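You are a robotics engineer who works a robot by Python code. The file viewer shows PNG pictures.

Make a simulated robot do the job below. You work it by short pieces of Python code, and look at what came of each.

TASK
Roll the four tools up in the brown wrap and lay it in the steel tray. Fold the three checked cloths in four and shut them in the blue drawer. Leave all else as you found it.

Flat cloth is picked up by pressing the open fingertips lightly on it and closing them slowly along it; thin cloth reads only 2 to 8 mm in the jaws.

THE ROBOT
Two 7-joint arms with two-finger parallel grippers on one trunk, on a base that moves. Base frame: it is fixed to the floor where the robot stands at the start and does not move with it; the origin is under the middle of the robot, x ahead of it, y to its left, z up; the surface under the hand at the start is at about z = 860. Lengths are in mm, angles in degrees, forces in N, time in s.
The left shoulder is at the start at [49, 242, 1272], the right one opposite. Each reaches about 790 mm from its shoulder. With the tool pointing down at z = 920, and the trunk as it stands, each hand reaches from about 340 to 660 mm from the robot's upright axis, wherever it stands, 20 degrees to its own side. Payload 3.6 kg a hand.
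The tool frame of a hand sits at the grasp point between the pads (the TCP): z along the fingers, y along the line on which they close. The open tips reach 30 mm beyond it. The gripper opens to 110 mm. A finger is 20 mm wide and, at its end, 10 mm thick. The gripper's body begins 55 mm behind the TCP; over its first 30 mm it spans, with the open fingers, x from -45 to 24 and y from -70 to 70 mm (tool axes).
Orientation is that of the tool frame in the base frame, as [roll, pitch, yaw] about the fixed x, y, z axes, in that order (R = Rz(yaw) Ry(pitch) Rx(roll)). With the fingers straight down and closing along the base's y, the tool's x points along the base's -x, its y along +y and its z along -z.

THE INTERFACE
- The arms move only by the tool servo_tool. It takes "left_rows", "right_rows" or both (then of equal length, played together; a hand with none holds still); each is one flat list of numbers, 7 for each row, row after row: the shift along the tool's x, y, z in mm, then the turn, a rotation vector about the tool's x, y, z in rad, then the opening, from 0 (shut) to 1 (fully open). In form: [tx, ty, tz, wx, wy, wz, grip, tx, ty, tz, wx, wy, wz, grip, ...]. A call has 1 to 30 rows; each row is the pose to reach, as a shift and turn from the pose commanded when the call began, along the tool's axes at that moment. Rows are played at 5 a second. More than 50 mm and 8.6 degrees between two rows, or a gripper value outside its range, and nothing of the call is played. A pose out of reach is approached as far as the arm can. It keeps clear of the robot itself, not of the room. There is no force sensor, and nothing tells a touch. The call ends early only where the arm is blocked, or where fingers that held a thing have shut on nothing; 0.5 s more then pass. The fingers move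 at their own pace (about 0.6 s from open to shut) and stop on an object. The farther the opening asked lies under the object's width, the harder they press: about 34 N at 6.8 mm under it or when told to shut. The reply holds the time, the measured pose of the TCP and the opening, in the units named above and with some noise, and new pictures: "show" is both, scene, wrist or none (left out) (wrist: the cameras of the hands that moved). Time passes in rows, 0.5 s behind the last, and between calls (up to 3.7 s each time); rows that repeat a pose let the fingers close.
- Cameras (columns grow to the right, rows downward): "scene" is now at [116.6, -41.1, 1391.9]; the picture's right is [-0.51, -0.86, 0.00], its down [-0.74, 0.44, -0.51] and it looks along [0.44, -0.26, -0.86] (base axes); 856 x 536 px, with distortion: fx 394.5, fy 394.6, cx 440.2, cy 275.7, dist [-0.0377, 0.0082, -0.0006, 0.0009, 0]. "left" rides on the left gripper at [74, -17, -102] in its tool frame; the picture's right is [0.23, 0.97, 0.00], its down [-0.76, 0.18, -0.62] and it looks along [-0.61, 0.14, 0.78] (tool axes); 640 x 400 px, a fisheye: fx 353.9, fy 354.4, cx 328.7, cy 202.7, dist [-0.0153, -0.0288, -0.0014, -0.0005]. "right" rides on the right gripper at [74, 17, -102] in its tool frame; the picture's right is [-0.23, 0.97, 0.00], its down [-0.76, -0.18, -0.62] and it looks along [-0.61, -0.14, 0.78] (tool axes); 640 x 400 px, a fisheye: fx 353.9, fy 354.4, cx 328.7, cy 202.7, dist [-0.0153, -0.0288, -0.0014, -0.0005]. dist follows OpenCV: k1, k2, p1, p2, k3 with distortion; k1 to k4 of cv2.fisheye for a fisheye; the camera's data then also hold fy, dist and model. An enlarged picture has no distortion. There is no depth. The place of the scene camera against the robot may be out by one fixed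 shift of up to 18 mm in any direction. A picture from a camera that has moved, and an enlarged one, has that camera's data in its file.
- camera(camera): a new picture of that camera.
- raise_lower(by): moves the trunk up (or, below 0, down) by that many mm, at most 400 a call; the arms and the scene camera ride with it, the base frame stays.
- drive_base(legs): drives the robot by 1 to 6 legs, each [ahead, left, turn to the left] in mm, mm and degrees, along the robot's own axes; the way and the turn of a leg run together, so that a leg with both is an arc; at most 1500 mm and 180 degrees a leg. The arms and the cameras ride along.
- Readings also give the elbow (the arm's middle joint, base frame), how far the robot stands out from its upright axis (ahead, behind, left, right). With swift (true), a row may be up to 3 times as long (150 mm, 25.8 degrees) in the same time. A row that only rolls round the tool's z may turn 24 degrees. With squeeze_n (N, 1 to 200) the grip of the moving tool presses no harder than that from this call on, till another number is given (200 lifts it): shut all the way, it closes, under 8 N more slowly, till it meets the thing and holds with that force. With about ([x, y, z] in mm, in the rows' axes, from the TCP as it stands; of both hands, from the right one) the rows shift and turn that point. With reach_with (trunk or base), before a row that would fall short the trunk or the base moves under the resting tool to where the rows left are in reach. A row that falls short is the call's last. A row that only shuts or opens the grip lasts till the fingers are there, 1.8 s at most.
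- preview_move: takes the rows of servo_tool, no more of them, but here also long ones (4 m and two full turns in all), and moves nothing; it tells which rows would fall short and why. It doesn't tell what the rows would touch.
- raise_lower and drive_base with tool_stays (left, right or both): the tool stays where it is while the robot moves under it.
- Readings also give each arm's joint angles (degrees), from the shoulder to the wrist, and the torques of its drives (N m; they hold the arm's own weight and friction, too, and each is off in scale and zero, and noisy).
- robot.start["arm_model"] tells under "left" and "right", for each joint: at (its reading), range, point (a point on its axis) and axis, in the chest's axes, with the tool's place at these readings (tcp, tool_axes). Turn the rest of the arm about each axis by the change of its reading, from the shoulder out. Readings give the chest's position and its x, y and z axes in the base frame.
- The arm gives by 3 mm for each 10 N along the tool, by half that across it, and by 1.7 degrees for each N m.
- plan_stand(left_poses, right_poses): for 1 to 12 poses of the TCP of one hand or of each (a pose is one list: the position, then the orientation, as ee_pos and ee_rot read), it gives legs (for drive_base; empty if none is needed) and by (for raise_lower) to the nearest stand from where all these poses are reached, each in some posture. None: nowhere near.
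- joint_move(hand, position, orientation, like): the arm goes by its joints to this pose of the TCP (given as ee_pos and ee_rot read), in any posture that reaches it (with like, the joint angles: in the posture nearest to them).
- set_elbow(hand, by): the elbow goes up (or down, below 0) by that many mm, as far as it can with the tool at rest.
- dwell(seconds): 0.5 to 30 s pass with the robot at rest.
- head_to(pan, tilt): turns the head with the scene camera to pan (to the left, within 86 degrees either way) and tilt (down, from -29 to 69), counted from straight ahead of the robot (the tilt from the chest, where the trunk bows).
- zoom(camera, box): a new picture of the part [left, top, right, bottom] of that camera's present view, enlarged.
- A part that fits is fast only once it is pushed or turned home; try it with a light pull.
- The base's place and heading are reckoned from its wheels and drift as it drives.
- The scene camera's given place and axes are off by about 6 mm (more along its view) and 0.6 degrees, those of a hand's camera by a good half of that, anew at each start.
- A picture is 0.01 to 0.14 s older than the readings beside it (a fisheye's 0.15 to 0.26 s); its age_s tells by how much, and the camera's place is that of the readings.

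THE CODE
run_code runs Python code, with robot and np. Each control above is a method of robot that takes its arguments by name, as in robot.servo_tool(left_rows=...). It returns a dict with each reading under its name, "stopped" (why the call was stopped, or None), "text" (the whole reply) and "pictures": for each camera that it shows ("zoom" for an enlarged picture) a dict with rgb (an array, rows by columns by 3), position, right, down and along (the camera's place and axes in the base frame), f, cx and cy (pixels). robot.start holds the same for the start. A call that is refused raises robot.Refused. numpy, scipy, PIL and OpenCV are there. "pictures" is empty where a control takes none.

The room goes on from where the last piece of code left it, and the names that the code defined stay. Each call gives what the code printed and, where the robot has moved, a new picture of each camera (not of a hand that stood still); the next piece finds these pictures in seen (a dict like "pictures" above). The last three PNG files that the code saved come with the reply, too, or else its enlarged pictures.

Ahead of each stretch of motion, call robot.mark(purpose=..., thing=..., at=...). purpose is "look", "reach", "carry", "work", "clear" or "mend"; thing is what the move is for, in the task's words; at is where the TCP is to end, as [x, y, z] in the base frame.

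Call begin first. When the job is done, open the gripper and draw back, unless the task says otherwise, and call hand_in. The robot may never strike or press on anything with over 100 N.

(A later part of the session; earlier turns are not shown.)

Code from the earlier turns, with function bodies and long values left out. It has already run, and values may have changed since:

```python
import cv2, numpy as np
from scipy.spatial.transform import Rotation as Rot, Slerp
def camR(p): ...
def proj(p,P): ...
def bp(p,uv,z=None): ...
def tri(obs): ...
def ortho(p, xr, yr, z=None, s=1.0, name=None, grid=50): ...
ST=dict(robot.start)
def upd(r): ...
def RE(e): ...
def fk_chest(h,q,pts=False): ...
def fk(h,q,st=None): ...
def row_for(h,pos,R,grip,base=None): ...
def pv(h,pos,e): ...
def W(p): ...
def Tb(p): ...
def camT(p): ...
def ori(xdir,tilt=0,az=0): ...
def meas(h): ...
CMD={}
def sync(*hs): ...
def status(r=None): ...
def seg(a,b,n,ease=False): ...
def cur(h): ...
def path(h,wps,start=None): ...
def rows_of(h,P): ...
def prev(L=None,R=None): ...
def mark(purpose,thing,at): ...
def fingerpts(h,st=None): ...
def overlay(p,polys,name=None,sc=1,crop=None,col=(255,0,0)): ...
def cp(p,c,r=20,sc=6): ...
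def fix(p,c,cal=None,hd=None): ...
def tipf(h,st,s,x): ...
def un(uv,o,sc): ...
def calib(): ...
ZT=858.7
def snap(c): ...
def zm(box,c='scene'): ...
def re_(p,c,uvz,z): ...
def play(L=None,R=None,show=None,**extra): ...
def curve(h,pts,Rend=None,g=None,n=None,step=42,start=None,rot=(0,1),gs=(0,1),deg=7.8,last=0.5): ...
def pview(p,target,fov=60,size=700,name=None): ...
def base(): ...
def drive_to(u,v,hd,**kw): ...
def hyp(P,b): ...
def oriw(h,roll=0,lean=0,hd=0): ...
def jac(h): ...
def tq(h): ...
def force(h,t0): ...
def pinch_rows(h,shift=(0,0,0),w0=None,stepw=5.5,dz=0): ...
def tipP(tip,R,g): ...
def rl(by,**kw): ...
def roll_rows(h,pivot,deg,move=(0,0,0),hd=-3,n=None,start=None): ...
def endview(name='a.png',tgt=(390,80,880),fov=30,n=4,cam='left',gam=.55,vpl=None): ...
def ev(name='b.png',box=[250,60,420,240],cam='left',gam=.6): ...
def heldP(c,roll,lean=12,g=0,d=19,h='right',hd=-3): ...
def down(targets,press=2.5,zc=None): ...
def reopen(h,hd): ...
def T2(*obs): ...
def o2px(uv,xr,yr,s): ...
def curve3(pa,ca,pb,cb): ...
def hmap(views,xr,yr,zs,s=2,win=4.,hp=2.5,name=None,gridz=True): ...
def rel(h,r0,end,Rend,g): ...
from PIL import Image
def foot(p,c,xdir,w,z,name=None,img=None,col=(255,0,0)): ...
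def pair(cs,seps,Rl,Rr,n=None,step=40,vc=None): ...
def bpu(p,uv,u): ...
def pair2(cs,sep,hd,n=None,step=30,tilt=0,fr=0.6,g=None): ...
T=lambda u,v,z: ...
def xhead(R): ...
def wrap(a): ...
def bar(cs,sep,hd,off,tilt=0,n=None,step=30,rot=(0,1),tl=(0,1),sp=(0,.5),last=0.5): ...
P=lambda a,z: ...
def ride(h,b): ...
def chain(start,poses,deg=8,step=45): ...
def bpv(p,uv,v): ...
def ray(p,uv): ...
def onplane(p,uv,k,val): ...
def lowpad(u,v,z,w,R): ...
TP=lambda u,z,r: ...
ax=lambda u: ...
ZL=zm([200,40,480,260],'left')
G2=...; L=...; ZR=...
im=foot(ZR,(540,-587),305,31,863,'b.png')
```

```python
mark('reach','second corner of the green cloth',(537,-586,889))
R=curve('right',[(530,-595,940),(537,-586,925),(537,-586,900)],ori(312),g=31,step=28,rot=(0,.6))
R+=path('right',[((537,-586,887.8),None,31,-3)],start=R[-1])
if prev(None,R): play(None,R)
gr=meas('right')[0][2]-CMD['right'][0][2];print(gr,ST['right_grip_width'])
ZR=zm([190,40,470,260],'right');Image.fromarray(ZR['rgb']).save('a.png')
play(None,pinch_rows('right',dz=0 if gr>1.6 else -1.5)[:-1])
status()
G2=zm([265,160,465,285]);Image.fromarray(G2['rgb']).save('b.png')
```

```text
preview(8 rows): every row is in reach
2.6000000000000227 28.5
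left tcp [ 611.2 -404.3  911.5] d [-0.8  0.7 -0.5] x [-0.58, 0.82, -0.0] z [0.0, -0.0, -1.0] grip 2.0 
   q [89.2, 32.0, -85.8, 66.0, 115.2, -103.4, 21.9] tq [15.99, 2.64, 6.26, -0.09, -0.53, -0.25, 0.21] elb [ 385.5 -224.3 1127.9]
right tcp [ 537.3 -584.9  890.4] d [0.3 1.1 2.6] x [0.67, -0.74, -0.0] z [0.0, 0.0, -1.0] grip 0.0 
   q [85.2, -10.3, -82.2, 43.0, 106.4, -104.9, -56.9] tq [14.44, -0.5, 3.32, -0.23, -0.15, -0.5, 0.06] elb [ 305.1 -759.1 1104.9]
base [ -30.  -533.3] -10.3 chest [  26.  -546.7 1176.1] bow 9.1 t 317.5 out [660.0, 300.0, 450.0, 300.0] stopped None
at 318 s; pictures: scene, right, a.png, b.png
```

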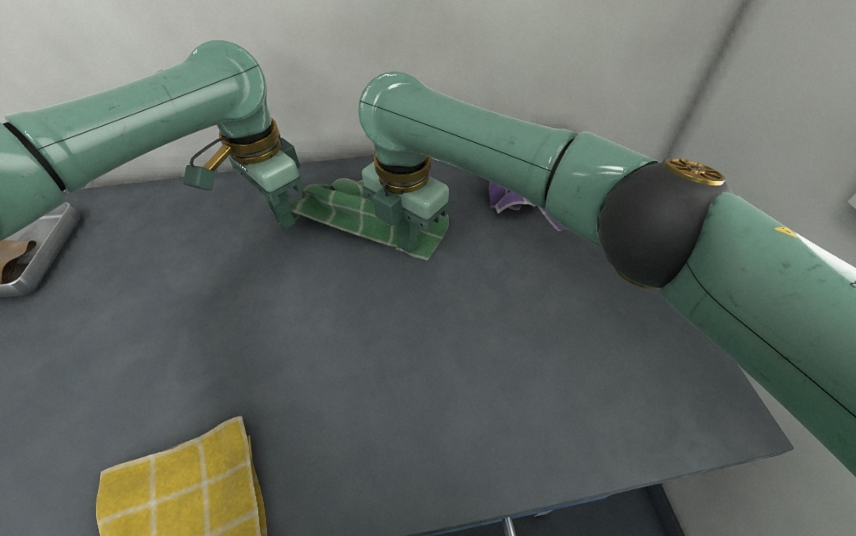

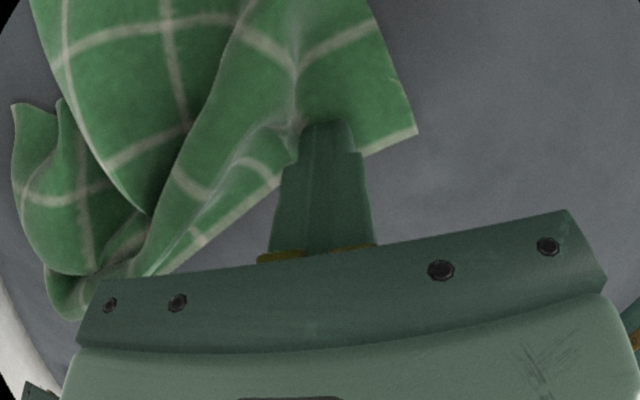

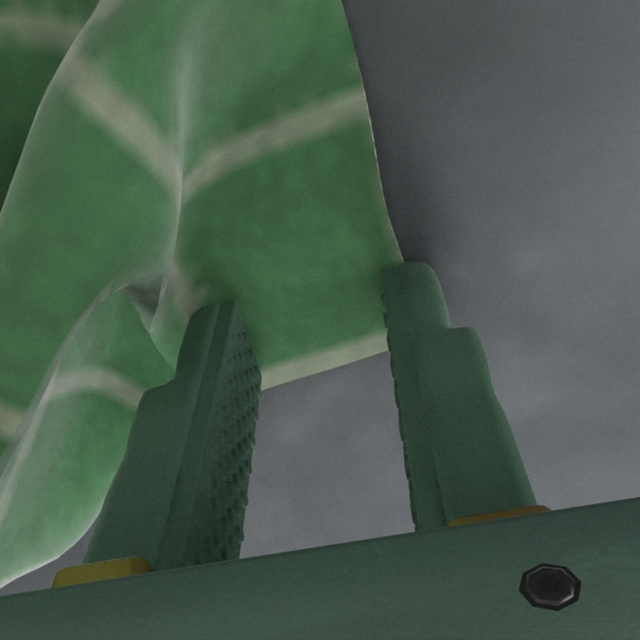

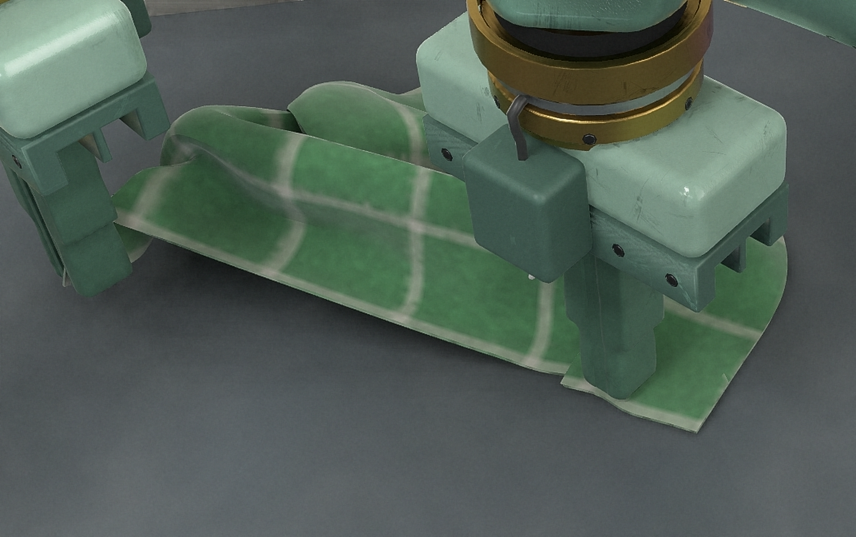

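```python
PR=snap('right')
Pc=bp(PR,(418,132),862);Ph=bp(PR,(364,156),862);Ps=bp(PR,(378,25),862);print(Pc.round(1),Ph.round(1),Ps.round(1),bp(G2,(697,432),862).round(1),bp(G2,(562,380),864).round(1))
eh=np.array([np.cos(np.radians(52)),np.sin(np.radians(52)),0]);eb=np.array([eh[1],-eh[0],0])
q=np.r_[(Pc+eh*14+eb*9)[:2],0];dr=np.array([np.cos(np.radians(-122)),np.sin(np.radians(-122)),0])*34
mark('mend','green cloth: pull the pleat out of the corner',q+dr+[0,0,888])
p0=CMD['right'][0]
R=path('right',[(p0+[0,0,10],None,0,-1),(q+[0,0,898],ori(320),0,-2),(q+[0,0,888.5],None,0,-2),(q+dr+[0,0,888.5],None,0,-4),(q+dr+[0,0,902],None,20,-1),(q+dr+eh*6+[0,0,905],None,33,-1)])
if prev(None,R): play(None,R)
status()
ZR=zm([170,10,490,250],'right');Image.fromarray(ZR['rgb']).save('a.png')
G2=zm([265,160,485,298]);Image.fromarray(G2['rgb']).save('b.png')
```

```text
[ 507.6 -609.7  862. ] [ 521.1 -587.9  862. ] [ 546.7 -638.8  862. ] [ 509.6 -610.7  862. ] [ 541.  -567.1  864. ]
preview(11 rows): every row is in reach
left tcp [ 611.3 -404.4  911.6] d [-0.7  0.6 -0.4] x [-0.58, 0.82, 0.0] z [-0.0, -0.0, -1.0] grip 2.0 
   q [89.3, 32.1, -85.9, 66.2, 115.2, -103.4, 22.0] tq [15.95, 2.1, 6.29, 0.36, -0.25, -0.07, 0.26] elb [ 385.5 -224.3 1127.9]
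right tcp [ 509.  -628.4  905.4] d [-0.  -0.1  0.4] x [0.77, -0.64, -0.0] z [-0.0, 0.0, -1.0] grip 33.0 
   q [85.1, 3.1, -82.0, 64.7, 110.2, -110.2, -54.3] tq [17.74, -0.97, 6.48, 0.83, 0.09, -0.14, 0.08] elb [ 303.  -831.5 1102.1]
base [ -30.  -533.3] -10.3 chest [  26.1 -546.9 1176.1] bow 9.1 t 320.2 out [660.0, 300.0, 450.0, 300.0] stopped None
at 320 s; pictures: scene, right, a.png, b.png
```

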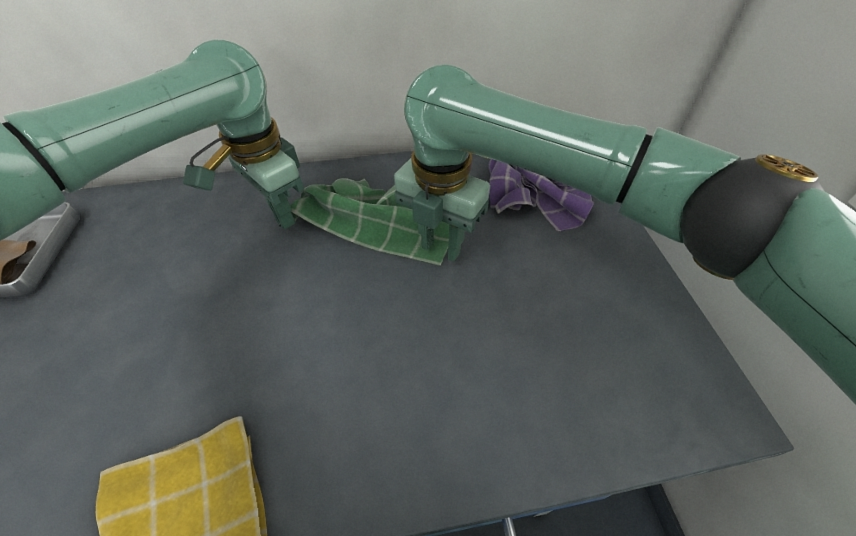

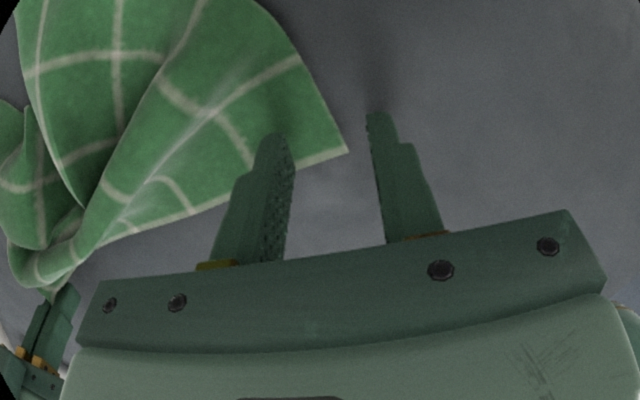

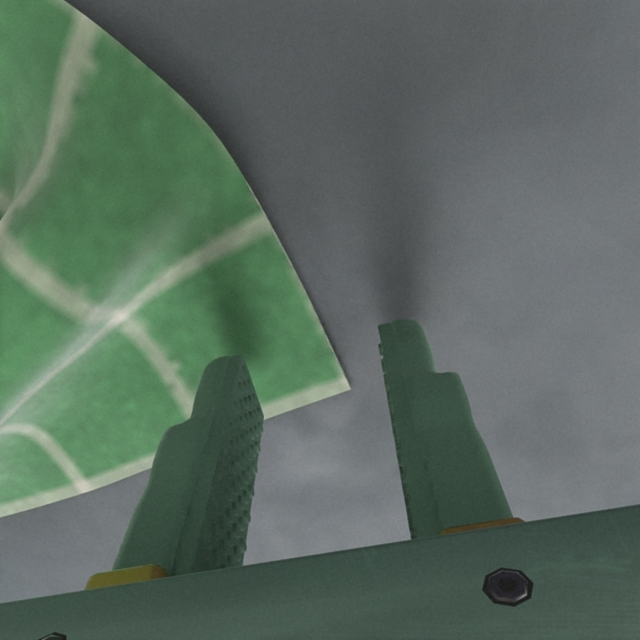

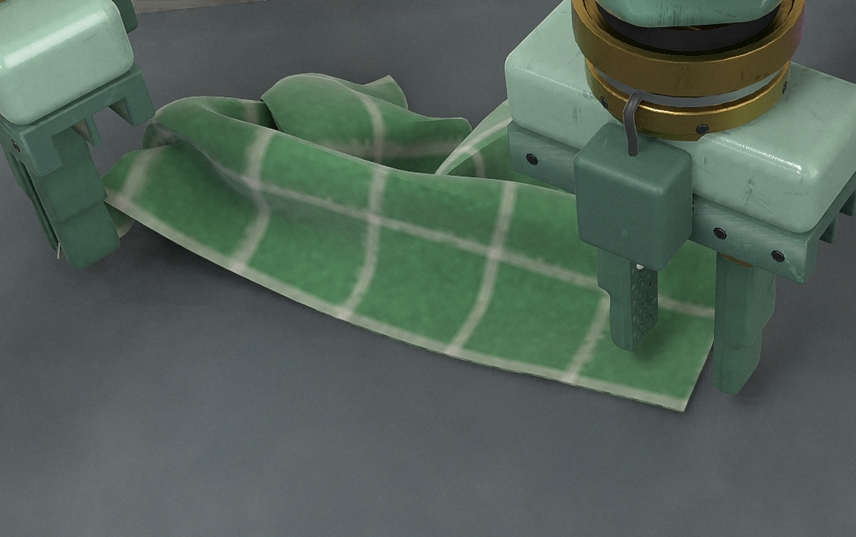

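```python
Pc=bp(ZR,(350,389),861);Ph=bp(ZR,(265,419),861);Ps=bp(ZR,(268,218),861);print(Pc.round(1),Ph.round(1),Ps.round(1))
print([bp(G2,q,862).round(0) for q in [(684,411),(568,381),(449,352),(342,318),(232,268)]])
eh=(Ph-Pc);eh/=np.linalg.norm(eh);eb=np.array([eh[1],-eh[0],0]);hdg=np.degrees(np.arctan2(eb[1],eb[0]));print(hdg)
q=np.r_[(Pc+eh*(6+16)+eb*9)[:2],0]
mark('reach','second corner of the green cloth',q+[0,0,889])
R=path('right',[(q+[0,0,900],ori(hdg),33,-3),(q+[0,0,887.6],None,33,-3)])
if prev(None,R): play(None,R)
gr=meas('right')[0][2]-CMD['right'][0][2];print(gr,ST['right_grip_width'])
play(None,pinch_rows('right',dz=0 if gr>1.6 else -1.5)[:-1])
status()
ZR=zm([190,40,470,260],'right');Image.fromarray(ZR['rgb']).save('a.png')
```

```text
[ 493.2 -624.4  861. ] [ 507.2 -600.5  861. ] [ 539.2 -649.3  861. ]
[array([ 497., -628.,  862.]), array([ 520., -587.,  862.]), array([ 544., -543.,  862.]), array([ 570., -502.,  862.]), array([ 606., -459.,  862.])]
-30.480910184528998
preview(6 rows): every row is in reach
2.3999999999999773 33.0
left tcp [ 611.1 -404.7  912.2] d [-0.9  0.3  0.2] x [-0.58, 0.82, 0.0] z [-0.0, -0.0, -1.0] grip 2.0 
   q [89.3, 32.1, -85.9, 66.1, 115.2, -103.4, 22.0] tq [15.67, 2.0, 6.28, -0.01, -0.29, -0.11, 0.28] elb [ 385.5 -224.3 1127.9]
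right tcp [ 511.9 -609.3  890. ] d [-0.2  0.7  2.4] x [0.86, -0.51, 0.0] z [0.0, 0.0, -1.0] grip 7.5 
   q [83.0, -0.8, -81.2, 60.2, 106.5, -108.8, -65.3] tq [14.7, -1.59, 4.8, 0.4, 0.0, 0.01, 0.05] elb [ 302.2 -809.8 1091.1]
base [ -30.  -533.3] -10.3 chest [  25.3 -546.8 1176.3] bow 9.1 t 324.3 out [660.0, 300.0, 450.0, 300.0] stopped None
at 324 s; pictures: scene, right, a.png
```

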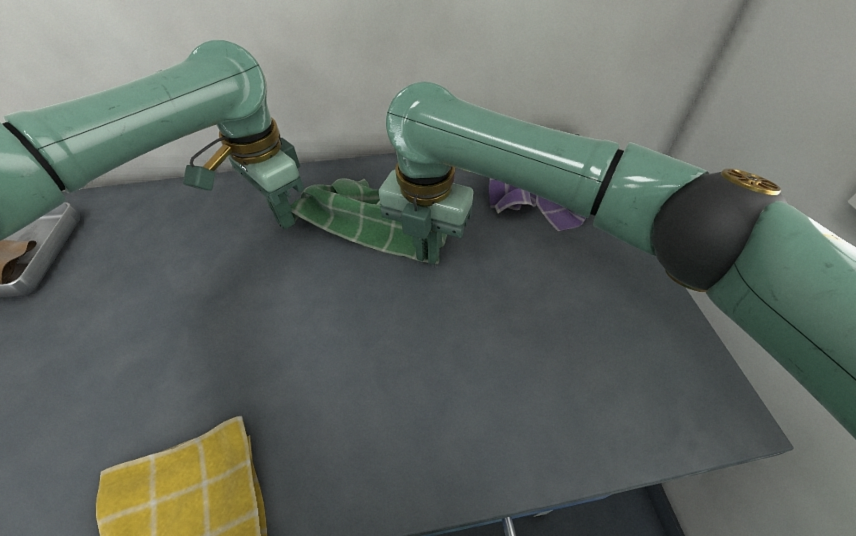

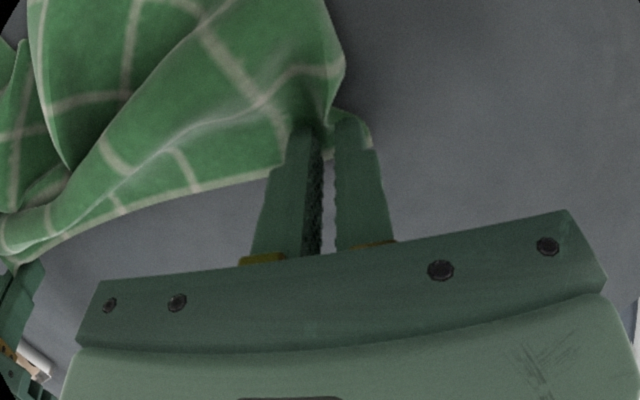

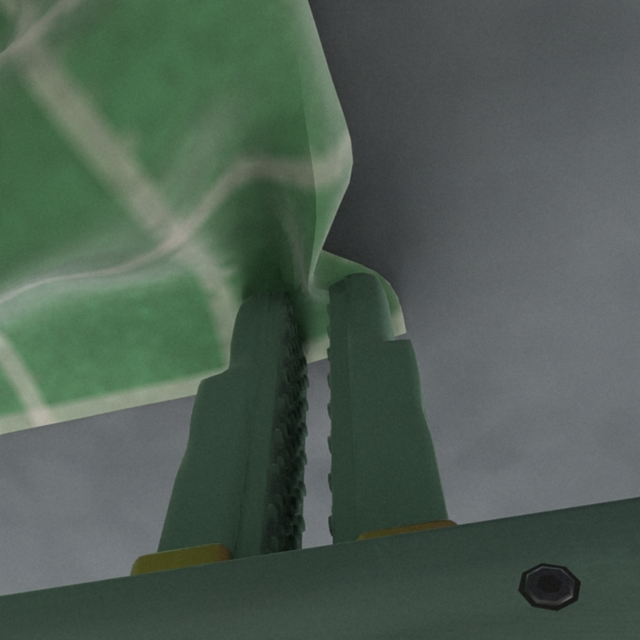

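```python
r=robot.camera(camera='right');print(r.get('right_grip_width'))
ZR=zm([250,70,400,190],'right');Image.fromarray(ZR['rgb']).save('a.png')
G2=zm([385,215,475,275]);Image.fromarray(G2['rgb']).save('b.png')
```

```text
None
at 324 s; pictures: a.png, b.png
```

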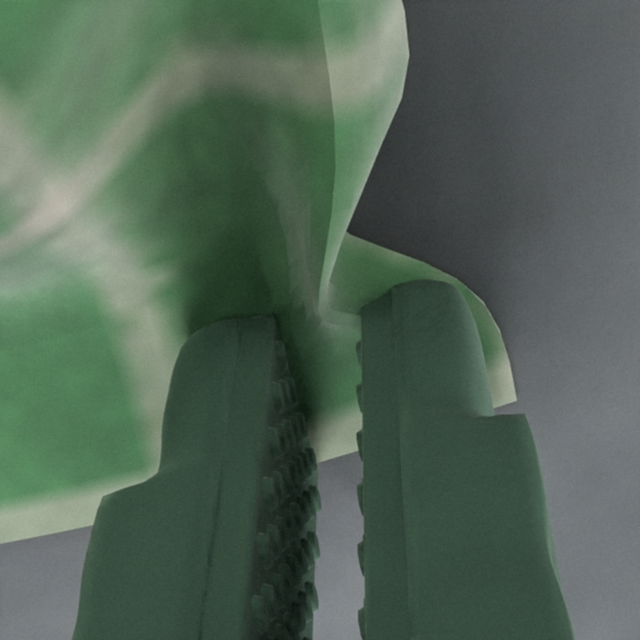

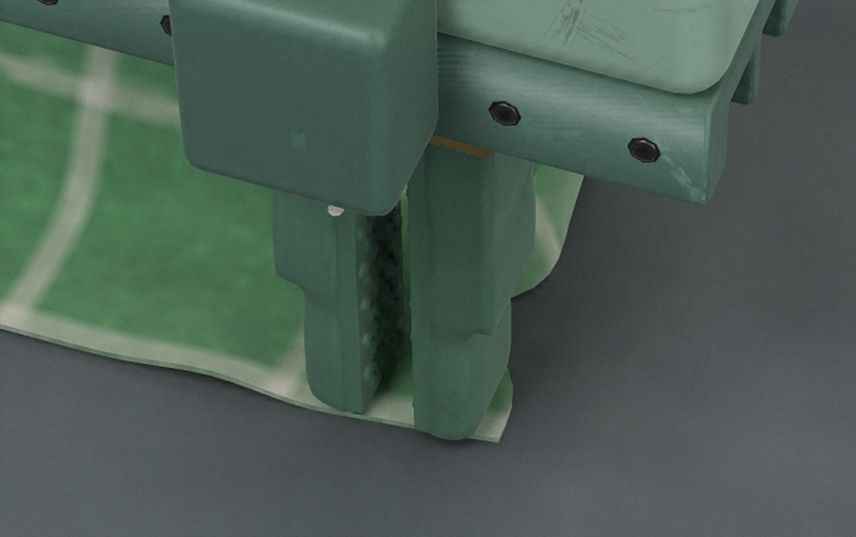

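```python
mark('mend','second corner of the green cloth',(516,-603,900))
p0=CMD['right'][0]
R=path('right',[(p0+[0,0,7],None,12,-1),(p0+eh*4+[0,0,14],None,35,-1),(p0+eh*8+[0,0,15],None,50,-2)])
L=path('left',[((598,-428,910),ori(135),0,-4)])
if prev(L,R): play(L,R)
ZR=zm([170,10,490,250],'right');Image.fromarray(ZR['rgb']).save('a.png')
G2=zm([265,160,485,298]);Image.fromarray(G2['rgb']).save('b.png');print(ST['right_grip_width'],ST['left_grip_width'])
```

```text
preview(4 rows): every row is in reach
49.5 2.0
at 326 s; pictures: scene, right, left, a.png, b.png
```

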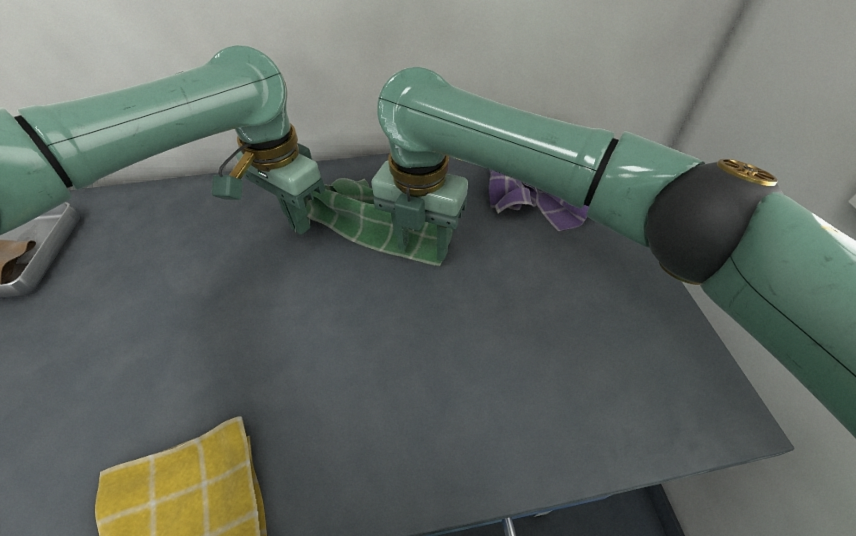

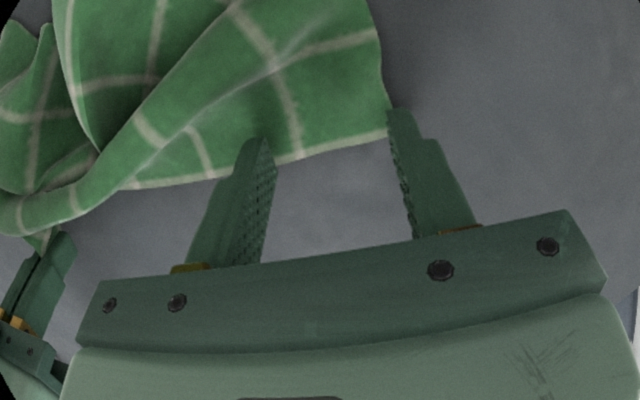

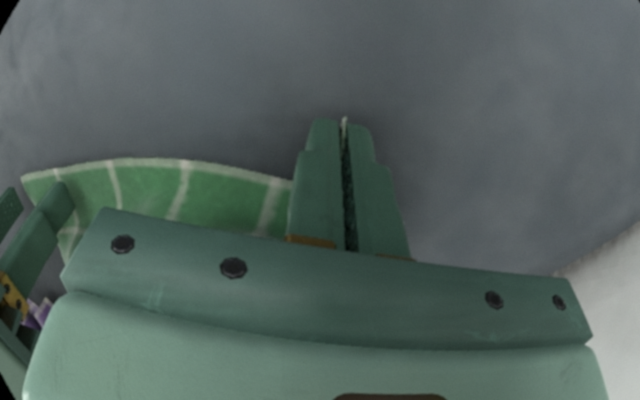

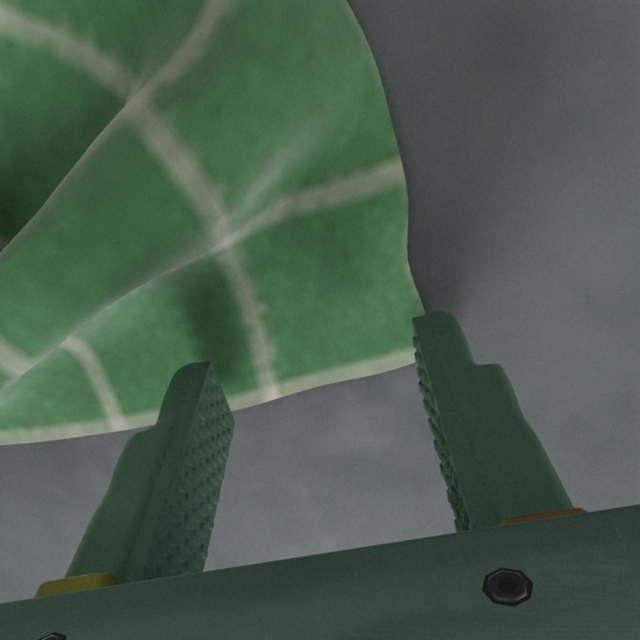

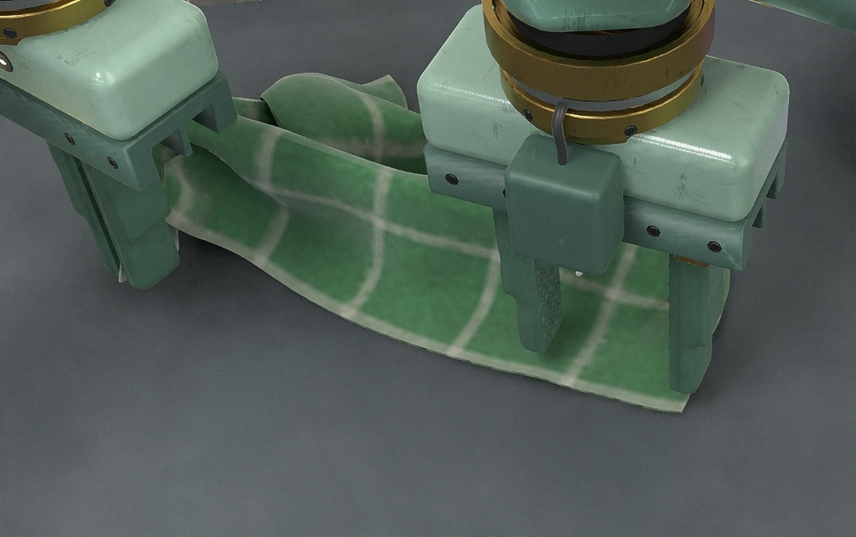

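```python
q=CMD['right'][0].copy()+eb*1.5;q[2]=0
R=path('right',[(q+[0,0,887.6],None,50,-3)])
play(None,R)
gr=meas('right')[0][2]-CMD['right'][0][2];print(gr,ST['right_grip_width'])
play(None,pinch_rows('right',dz=0 if gr>1.6 else -1.5)[:-1])
status()
ZR=zm([190,40,470,260],'right');Image.fromarray(ZR['rgb']).save('a.png')
```

```text
2.3999999999999773 49.5
left tcp [ 596.7 -427.4  910.2] d [-1.3  0.6  0.2] x [-0.71, 0.71, 0.0] z [0.0, 0.0, -1.0] grip 2.0 
   q [91.2, 31.0, -90.0, 69.7, 116.2, -101.0, 35.5] tq [15.96, 2.01, 6.08, 0.38, -0.33, -0.14, 0.27] elb [ 388.3 -230.  1134. ]
right tcp [ 517.8 -603.3  890.1] d [0.4 0.5 2.5] x [0.86, -0.5, -0.0] z [-0.0, 0.0, -1.0] grip 3.2 
   q [83.1, -3.0, -80.6, 56.3, 106.2, -108.8, -67.1] tq [14.91, -1.37, 4.79, 0.43, -0.03, 0.08, 0.06] elb [ 303.5 -797.7 1092. ]
base [ -30.  -533.3] -10.3 chest [  25.3 -546.8 1175.9] bow 9.1 t 335.1 out [650.0, 300.0, 440.0, 300.0] stopped None
at 335 s; pictures: scene, right, a.png
```

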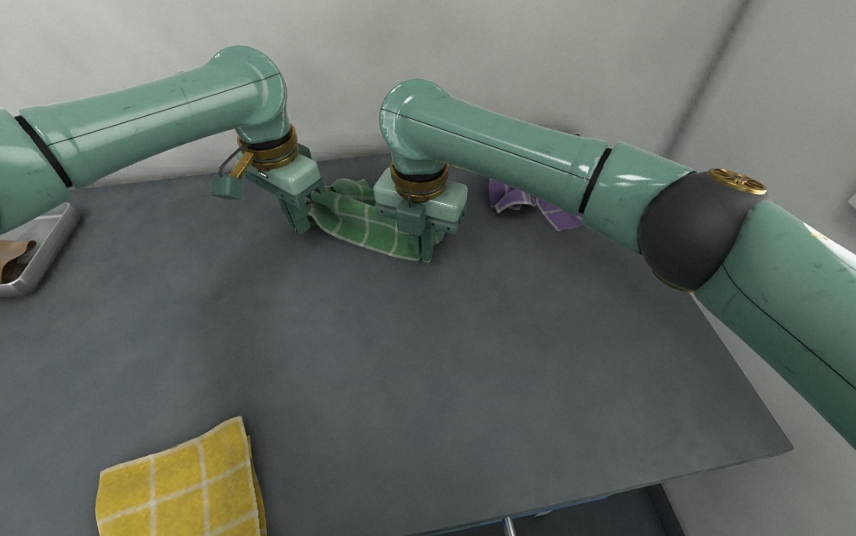

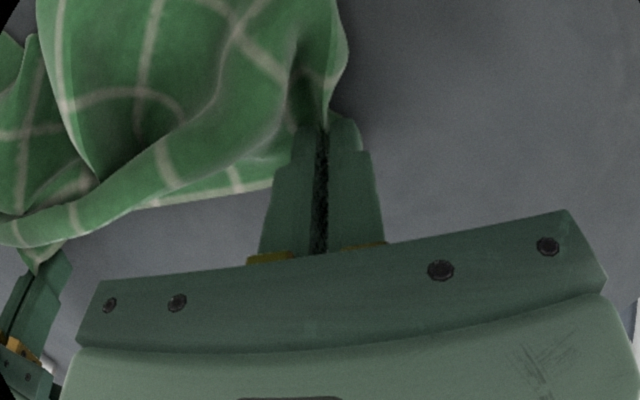

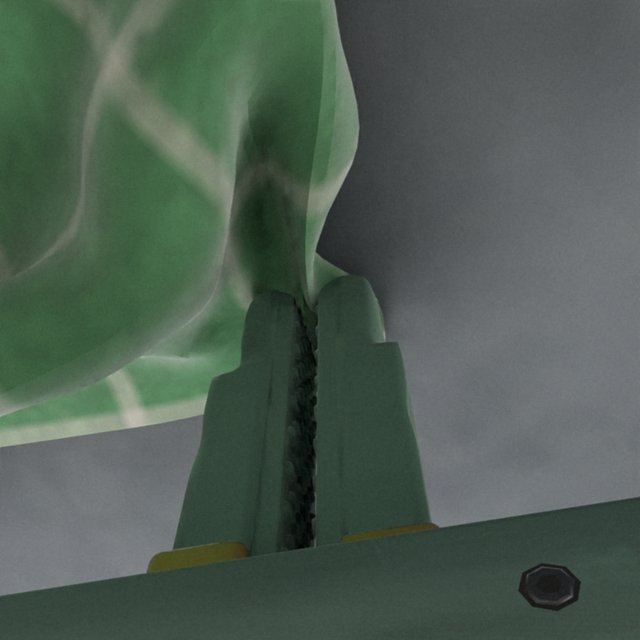

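```python
L,R=bar([(540,-520,970),(470,-545,1110),(400,-570,1205)],196,-25,(140,0),tilt=15,step=34,tl=(.3,1))
if prev(L,R):
    mark('work','green cloth: lift by two corners to open it',(400,-570,1205))
    play(L,R);status()
    ZS=zm([230,40,640,330]);Image.fromarray(ZS['rgb']).save('a.png')
```

```text
preview(12 rows): every row is in reach
left tcp [ 440.4 -481.3 1204.6] d [-1.  -0.1 -0.4] x [-0.41, 0.91, -0.11] z [0.26, 0.0, -0.97] grip 2.0 
   q [132.2, 34.5, -89.9, 106.0, 149.0, -122.2, 59.7] tq [11.01, 1.01, 6.24, -3.34, -0.55, -0.3, 0.16] elb [ 341.2 -203.6 1323.1]
right tcp [ 357.5 -658.5 1205. ] d [-1.1  0.3  0. ] x [0.88, -0.42, 0.24] z [0.26, -0.0, -0.97] grip 3.0 
   q [126.3, 23.0, -78.0, 108.8, 149.6, -123.5, -33.3] tq [12.79, 1.52, 6.33, -4.06, -0.24, -0.16, 0.07] elb [ 241.8 -929.6 1314.9]
base [ -30.  -533.3] -10.3 chest [  25.6 -546.9 1176.1] bow 9.1 t 338.7 out [500.0, 300.0, 450.0, 400.0] stopped None
at 340 s; pictures: scene, right, left, a.png
```

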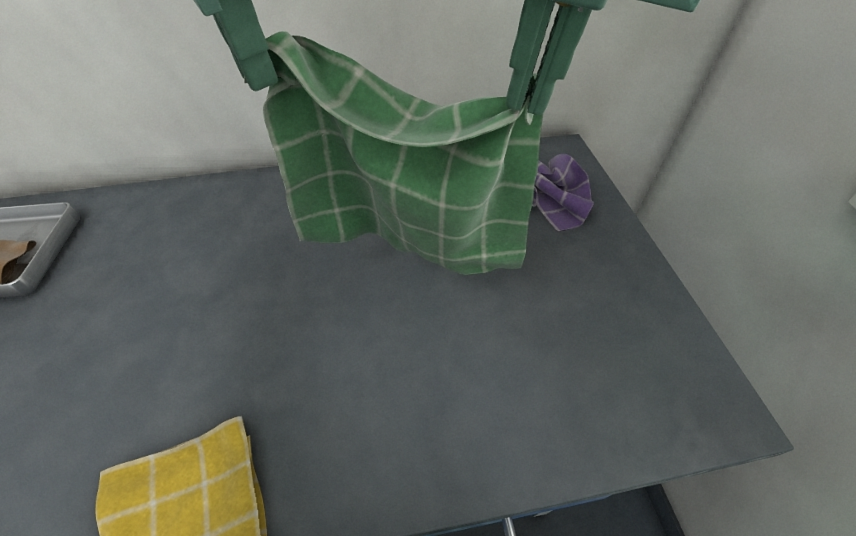

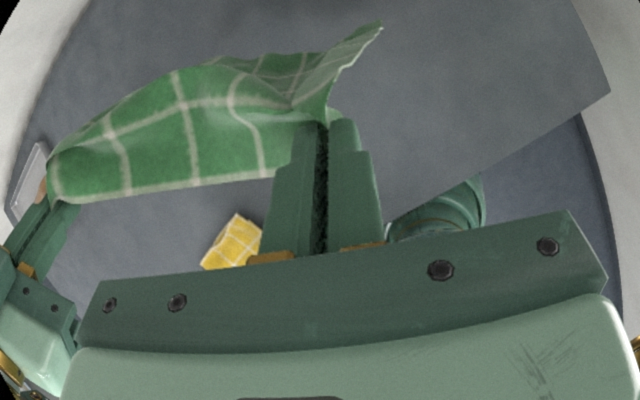

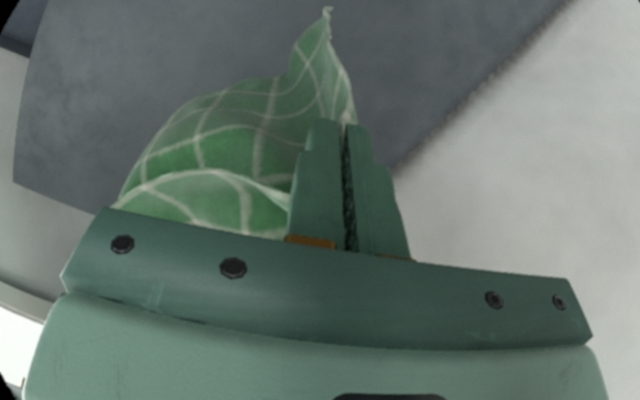

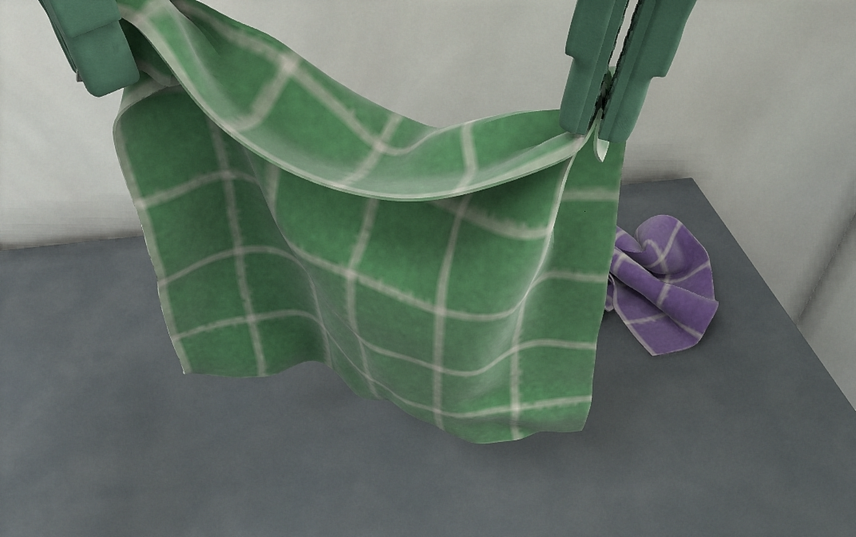

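```python
mark('carry','green cloth to the table edge',(312,-410,1200))
drive_to(-150,-548,-4)
L,R=bar([(312,-410,1200)],211,-90,(140,0),tilt=15,step=26,n=12,sp=(0,.6))
L2=[];R2=[]
for (v,z,t) in [(-467,1140,10),(-575,1042,4),(-635,975,0),(-550,980,0),(-455,912,0)]:
    T_=Rot.from_euler('y',-t,degrees=True)
    L2.append((np.array([423.,v,z]),T_*ori(50),0));R2.append((np.array([212.,v,z]),T_*ori(270),0))
if prev(L+L2,R+R2):
    play(L,R);status()
    ZS=zm([220,60,520,440]);Image.fromarray(ZS['rgb']).save('a.png')
```

```text
preview(17 rows): every row is in reach
left tcp [ 416.9 -410.4 1200.2] d [-0.6 -0.4  0.2] x [0.62, 0.77, 0.17] z [0.26, 0.0, -0.96] grip 2.0 
   q [112.6, 31.1, -70.6, 84.7, 140.6, -140.8, -18.7] tq [14.19, 1.58, 6.01, -0.39, -0.5, -0.11, 0.23] elb [ 224.  -198.7 1249. ]
right tcp [ 205.7 -409.9 1200.3] d [-0.8  0.1  0.3] x [-0.0, -1.0, 0.0] z [0.26, -0.0, -0.97] grip 3.0 
   q [144.8, -16.6, -91.9, 76.4, 153.9, -104.0, 30.2] tq [9.35, 8.82, 5.28, -5.28, -0.31, -0.1, 0.03] elb [ 118.8 -695.8 1381. ]
base [-151.4 -552.1] -4.1 chest [ -94.  -555.6 1175.9] bow 9.1 t 346.2 out [600.0, 310.0, 450.0, 310.0] stopped None
at 347 s; pictures: scene, right, left, a.png
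```

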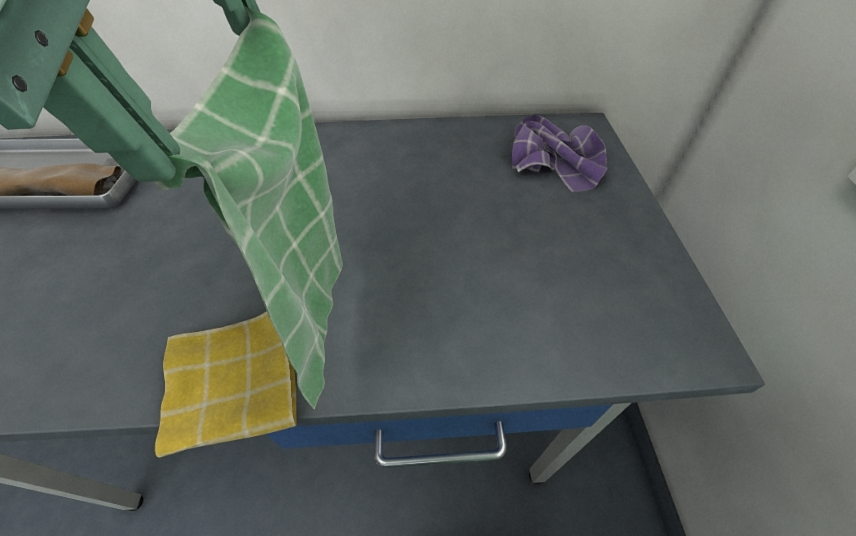

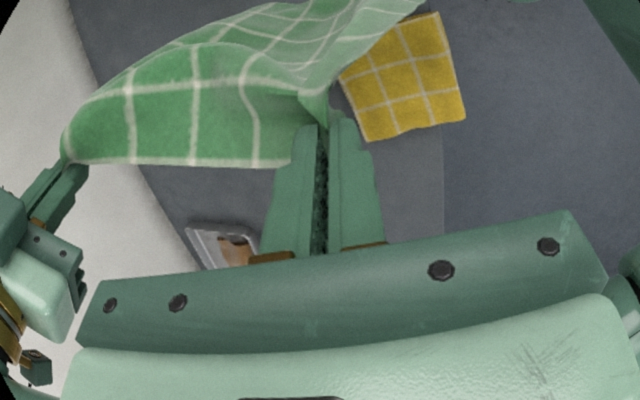

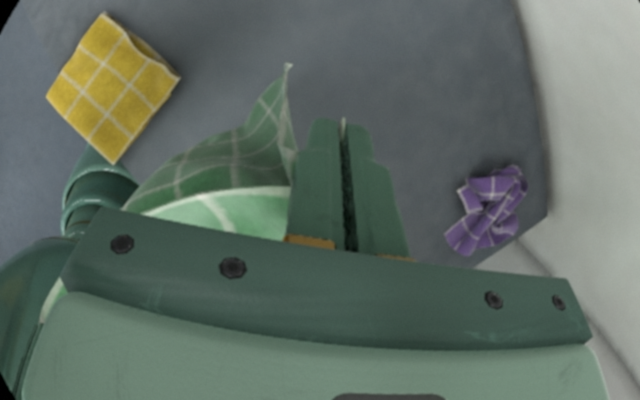

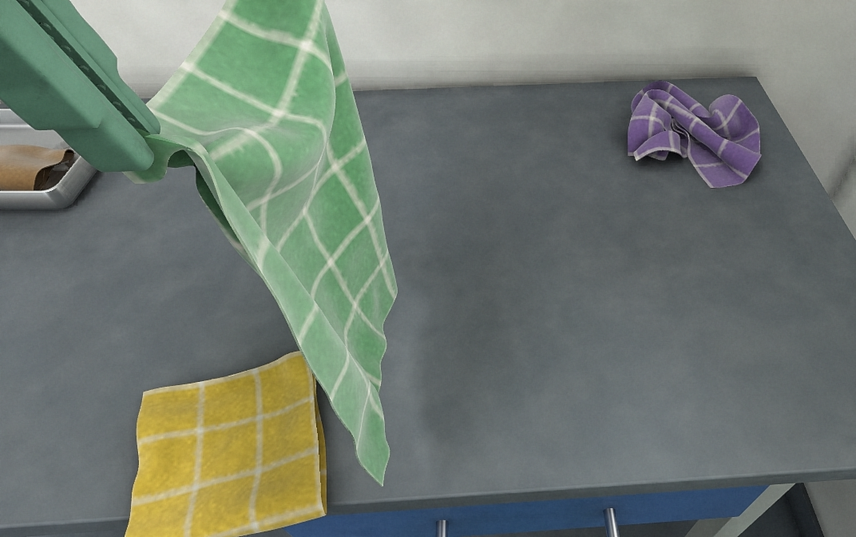

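```python
mark('work','green cloth: spread it on the table',(316,-645,968))
L,R=bar([(312,-427,1178),(313,-467,1148),(314,-515,1110),(315,-578,1045),(316,-645,968)],211,-90,(140,0),tilt=0,step=30,tl=(0,.8))
if prev(L,R):
    play(L,R)
    status()
    ZS=zm([250,170,590,440]);Image.fromarray(ZS['rgb']).save('a.png')
    o=ortho(ZS,(120,500),(-720,-360),z=ZT+2,s=2,name='b.png')
```

```text
preview(12 rows): every row is in reach
left tcp [ 420.6 -644.9  967.9] d [-0.9  0.1 -0.1] x [0.65, 0.76, 0.0] z [0.0, 0.0, -1.0] grip 2.0 
   q [89.9, -11.0, -71.7, 42.9, 109.4, -119.2, -34.4] tq [15.3, 0.29, 4.19, 2.62, -0.27, -0.18, 0.21] elb [ 234.5 -424.1 1135.1]
right tcp [ 209.3 -645.2  968.1] d [-1.2 -0.2  0.1] x [0.0, -1.0, 0.0] z [0.0, -0.0, -1.0] grip 3.0 
   q [115.3, 23.8, -109.6, 123.1, 120.3, -84.8, 26.1] tq [12.97, 0.3, 6.43, -1.83, 0.03, -0.03, 0.08] elb [ 186.5 -919.7 1248. ]
base [-151.4 -552.1] -4.1 chest [ -94.1 -555.4 1176.7] bow 9.0 t 351.3 out [640.0, 310.0, 300.0, 410.0] stopped None
at 352 s; pictures: scene, right, left, a.png, b.png
```

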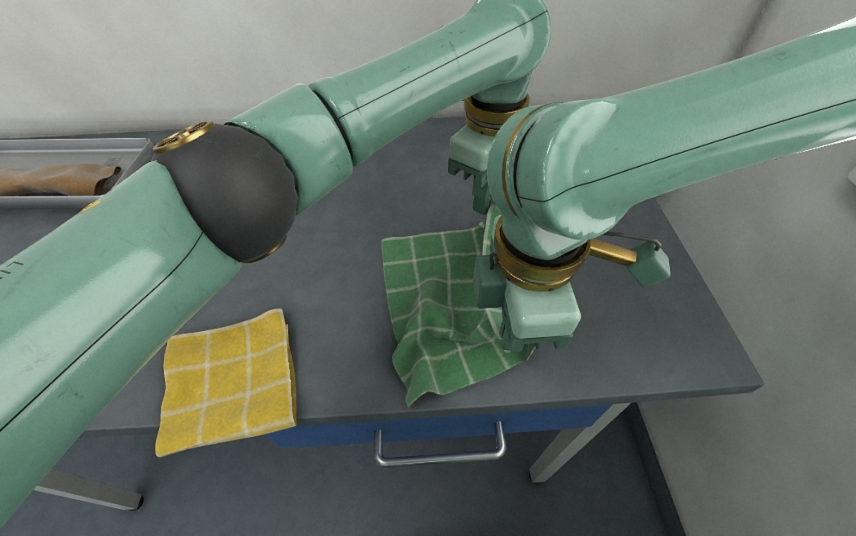

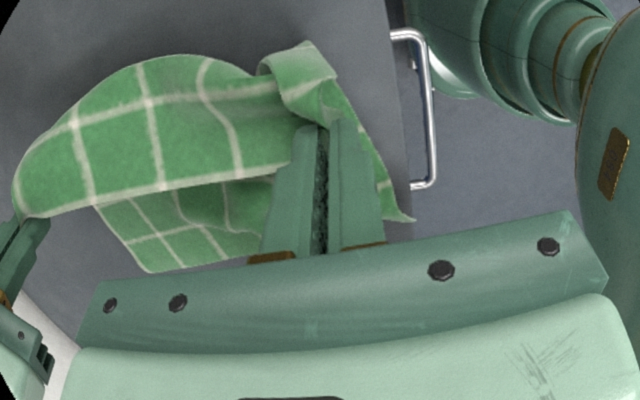

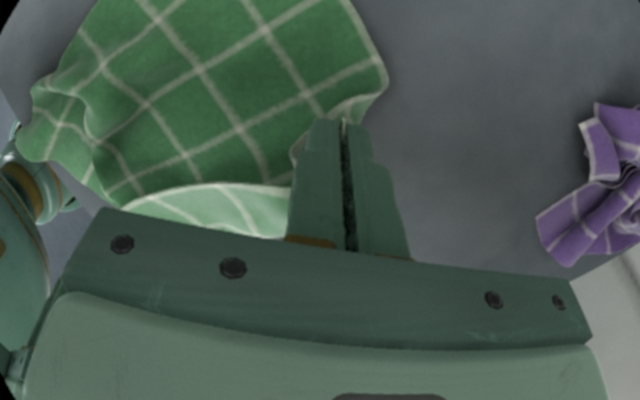

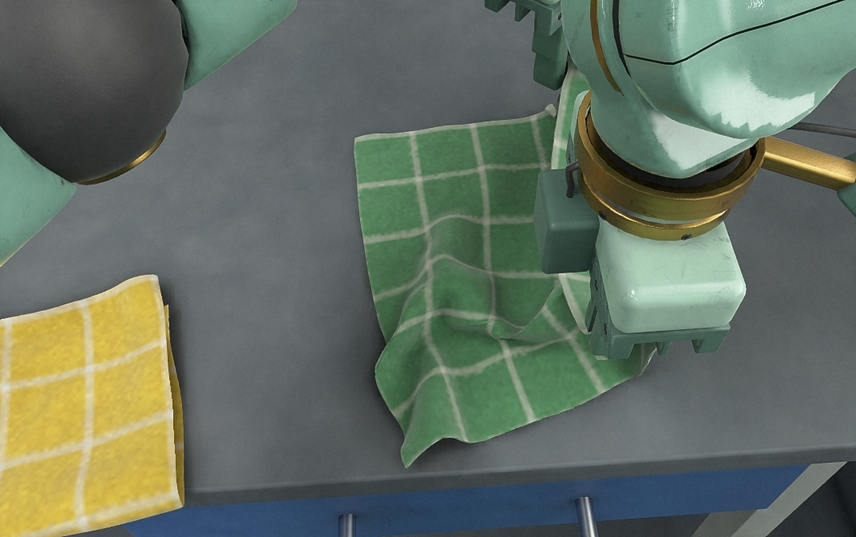

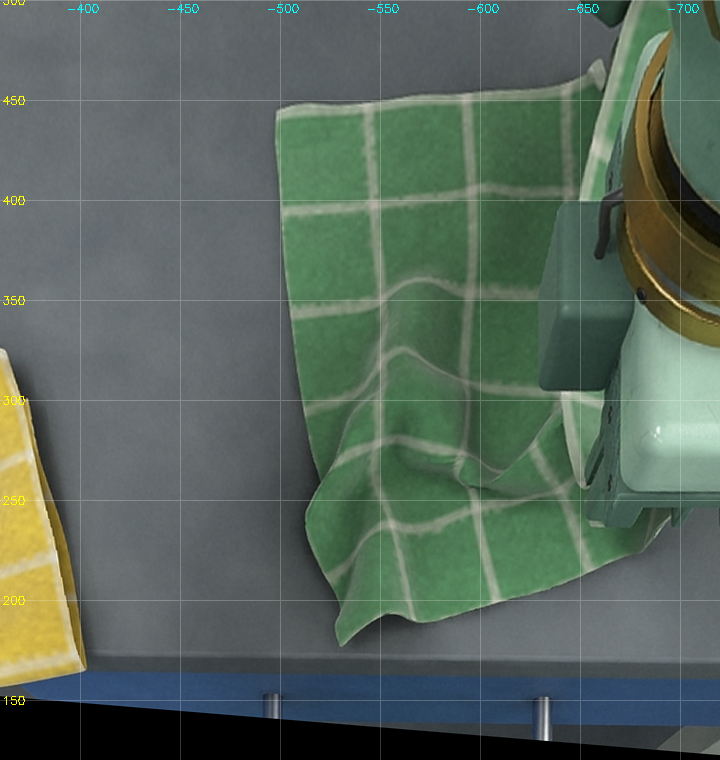

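```python
mark('work','green cloth: spread it on the table',(262,-705,968))
b_=base();drive_to(b_[0]-55,b_[1]-60,-4)
status()
ZS=zm([230,170,570,440]);Image.fromarray(ZS['rgb']).save('a.png')
o=ortho(ZS,(90,470),(-760,-400),z=ZT+2,s=2,name='b.png')
```

```text
left tcp [ 364.9 -705.7  968.5] d [0. 0. 0.] x [0.65, 0.76, 0.0] z [0.0, 0.0, -1.0] grip 2.0 
   q [89.9, -11.1, -71.6, 42.7, 109.3, -119.2, -34.5] tq [15.83, 0.27, 3.81, 1.97, -0.4, -0.19, 0.22] elb [ 178.7 -485.2 1134.9]
right tcp [ 154.1 -706.1  968.6] d [0. 0. 0.] x [0.0, -1.0, 0.0] z [0.0, -0.0, -1.0] grip 3.0 
   q [115.4, 23.8, -109.5, 123.0, 120.4, -84.9, 26.1] tq [12.99, 1.27, 6.25, -1.9, -0.05, -0.02, 0.1] elb [ 131.2 -979.8 1248.1]
base [-209.  -613.5] -4.4 chest [-150.2 -616.7 1176.8] bow 9.0 t 353.0 out [640.0, 320.0, 300.0, 410.0] stopped None
at 353 s; pictures: scene, right, left, a.png, b.png
```

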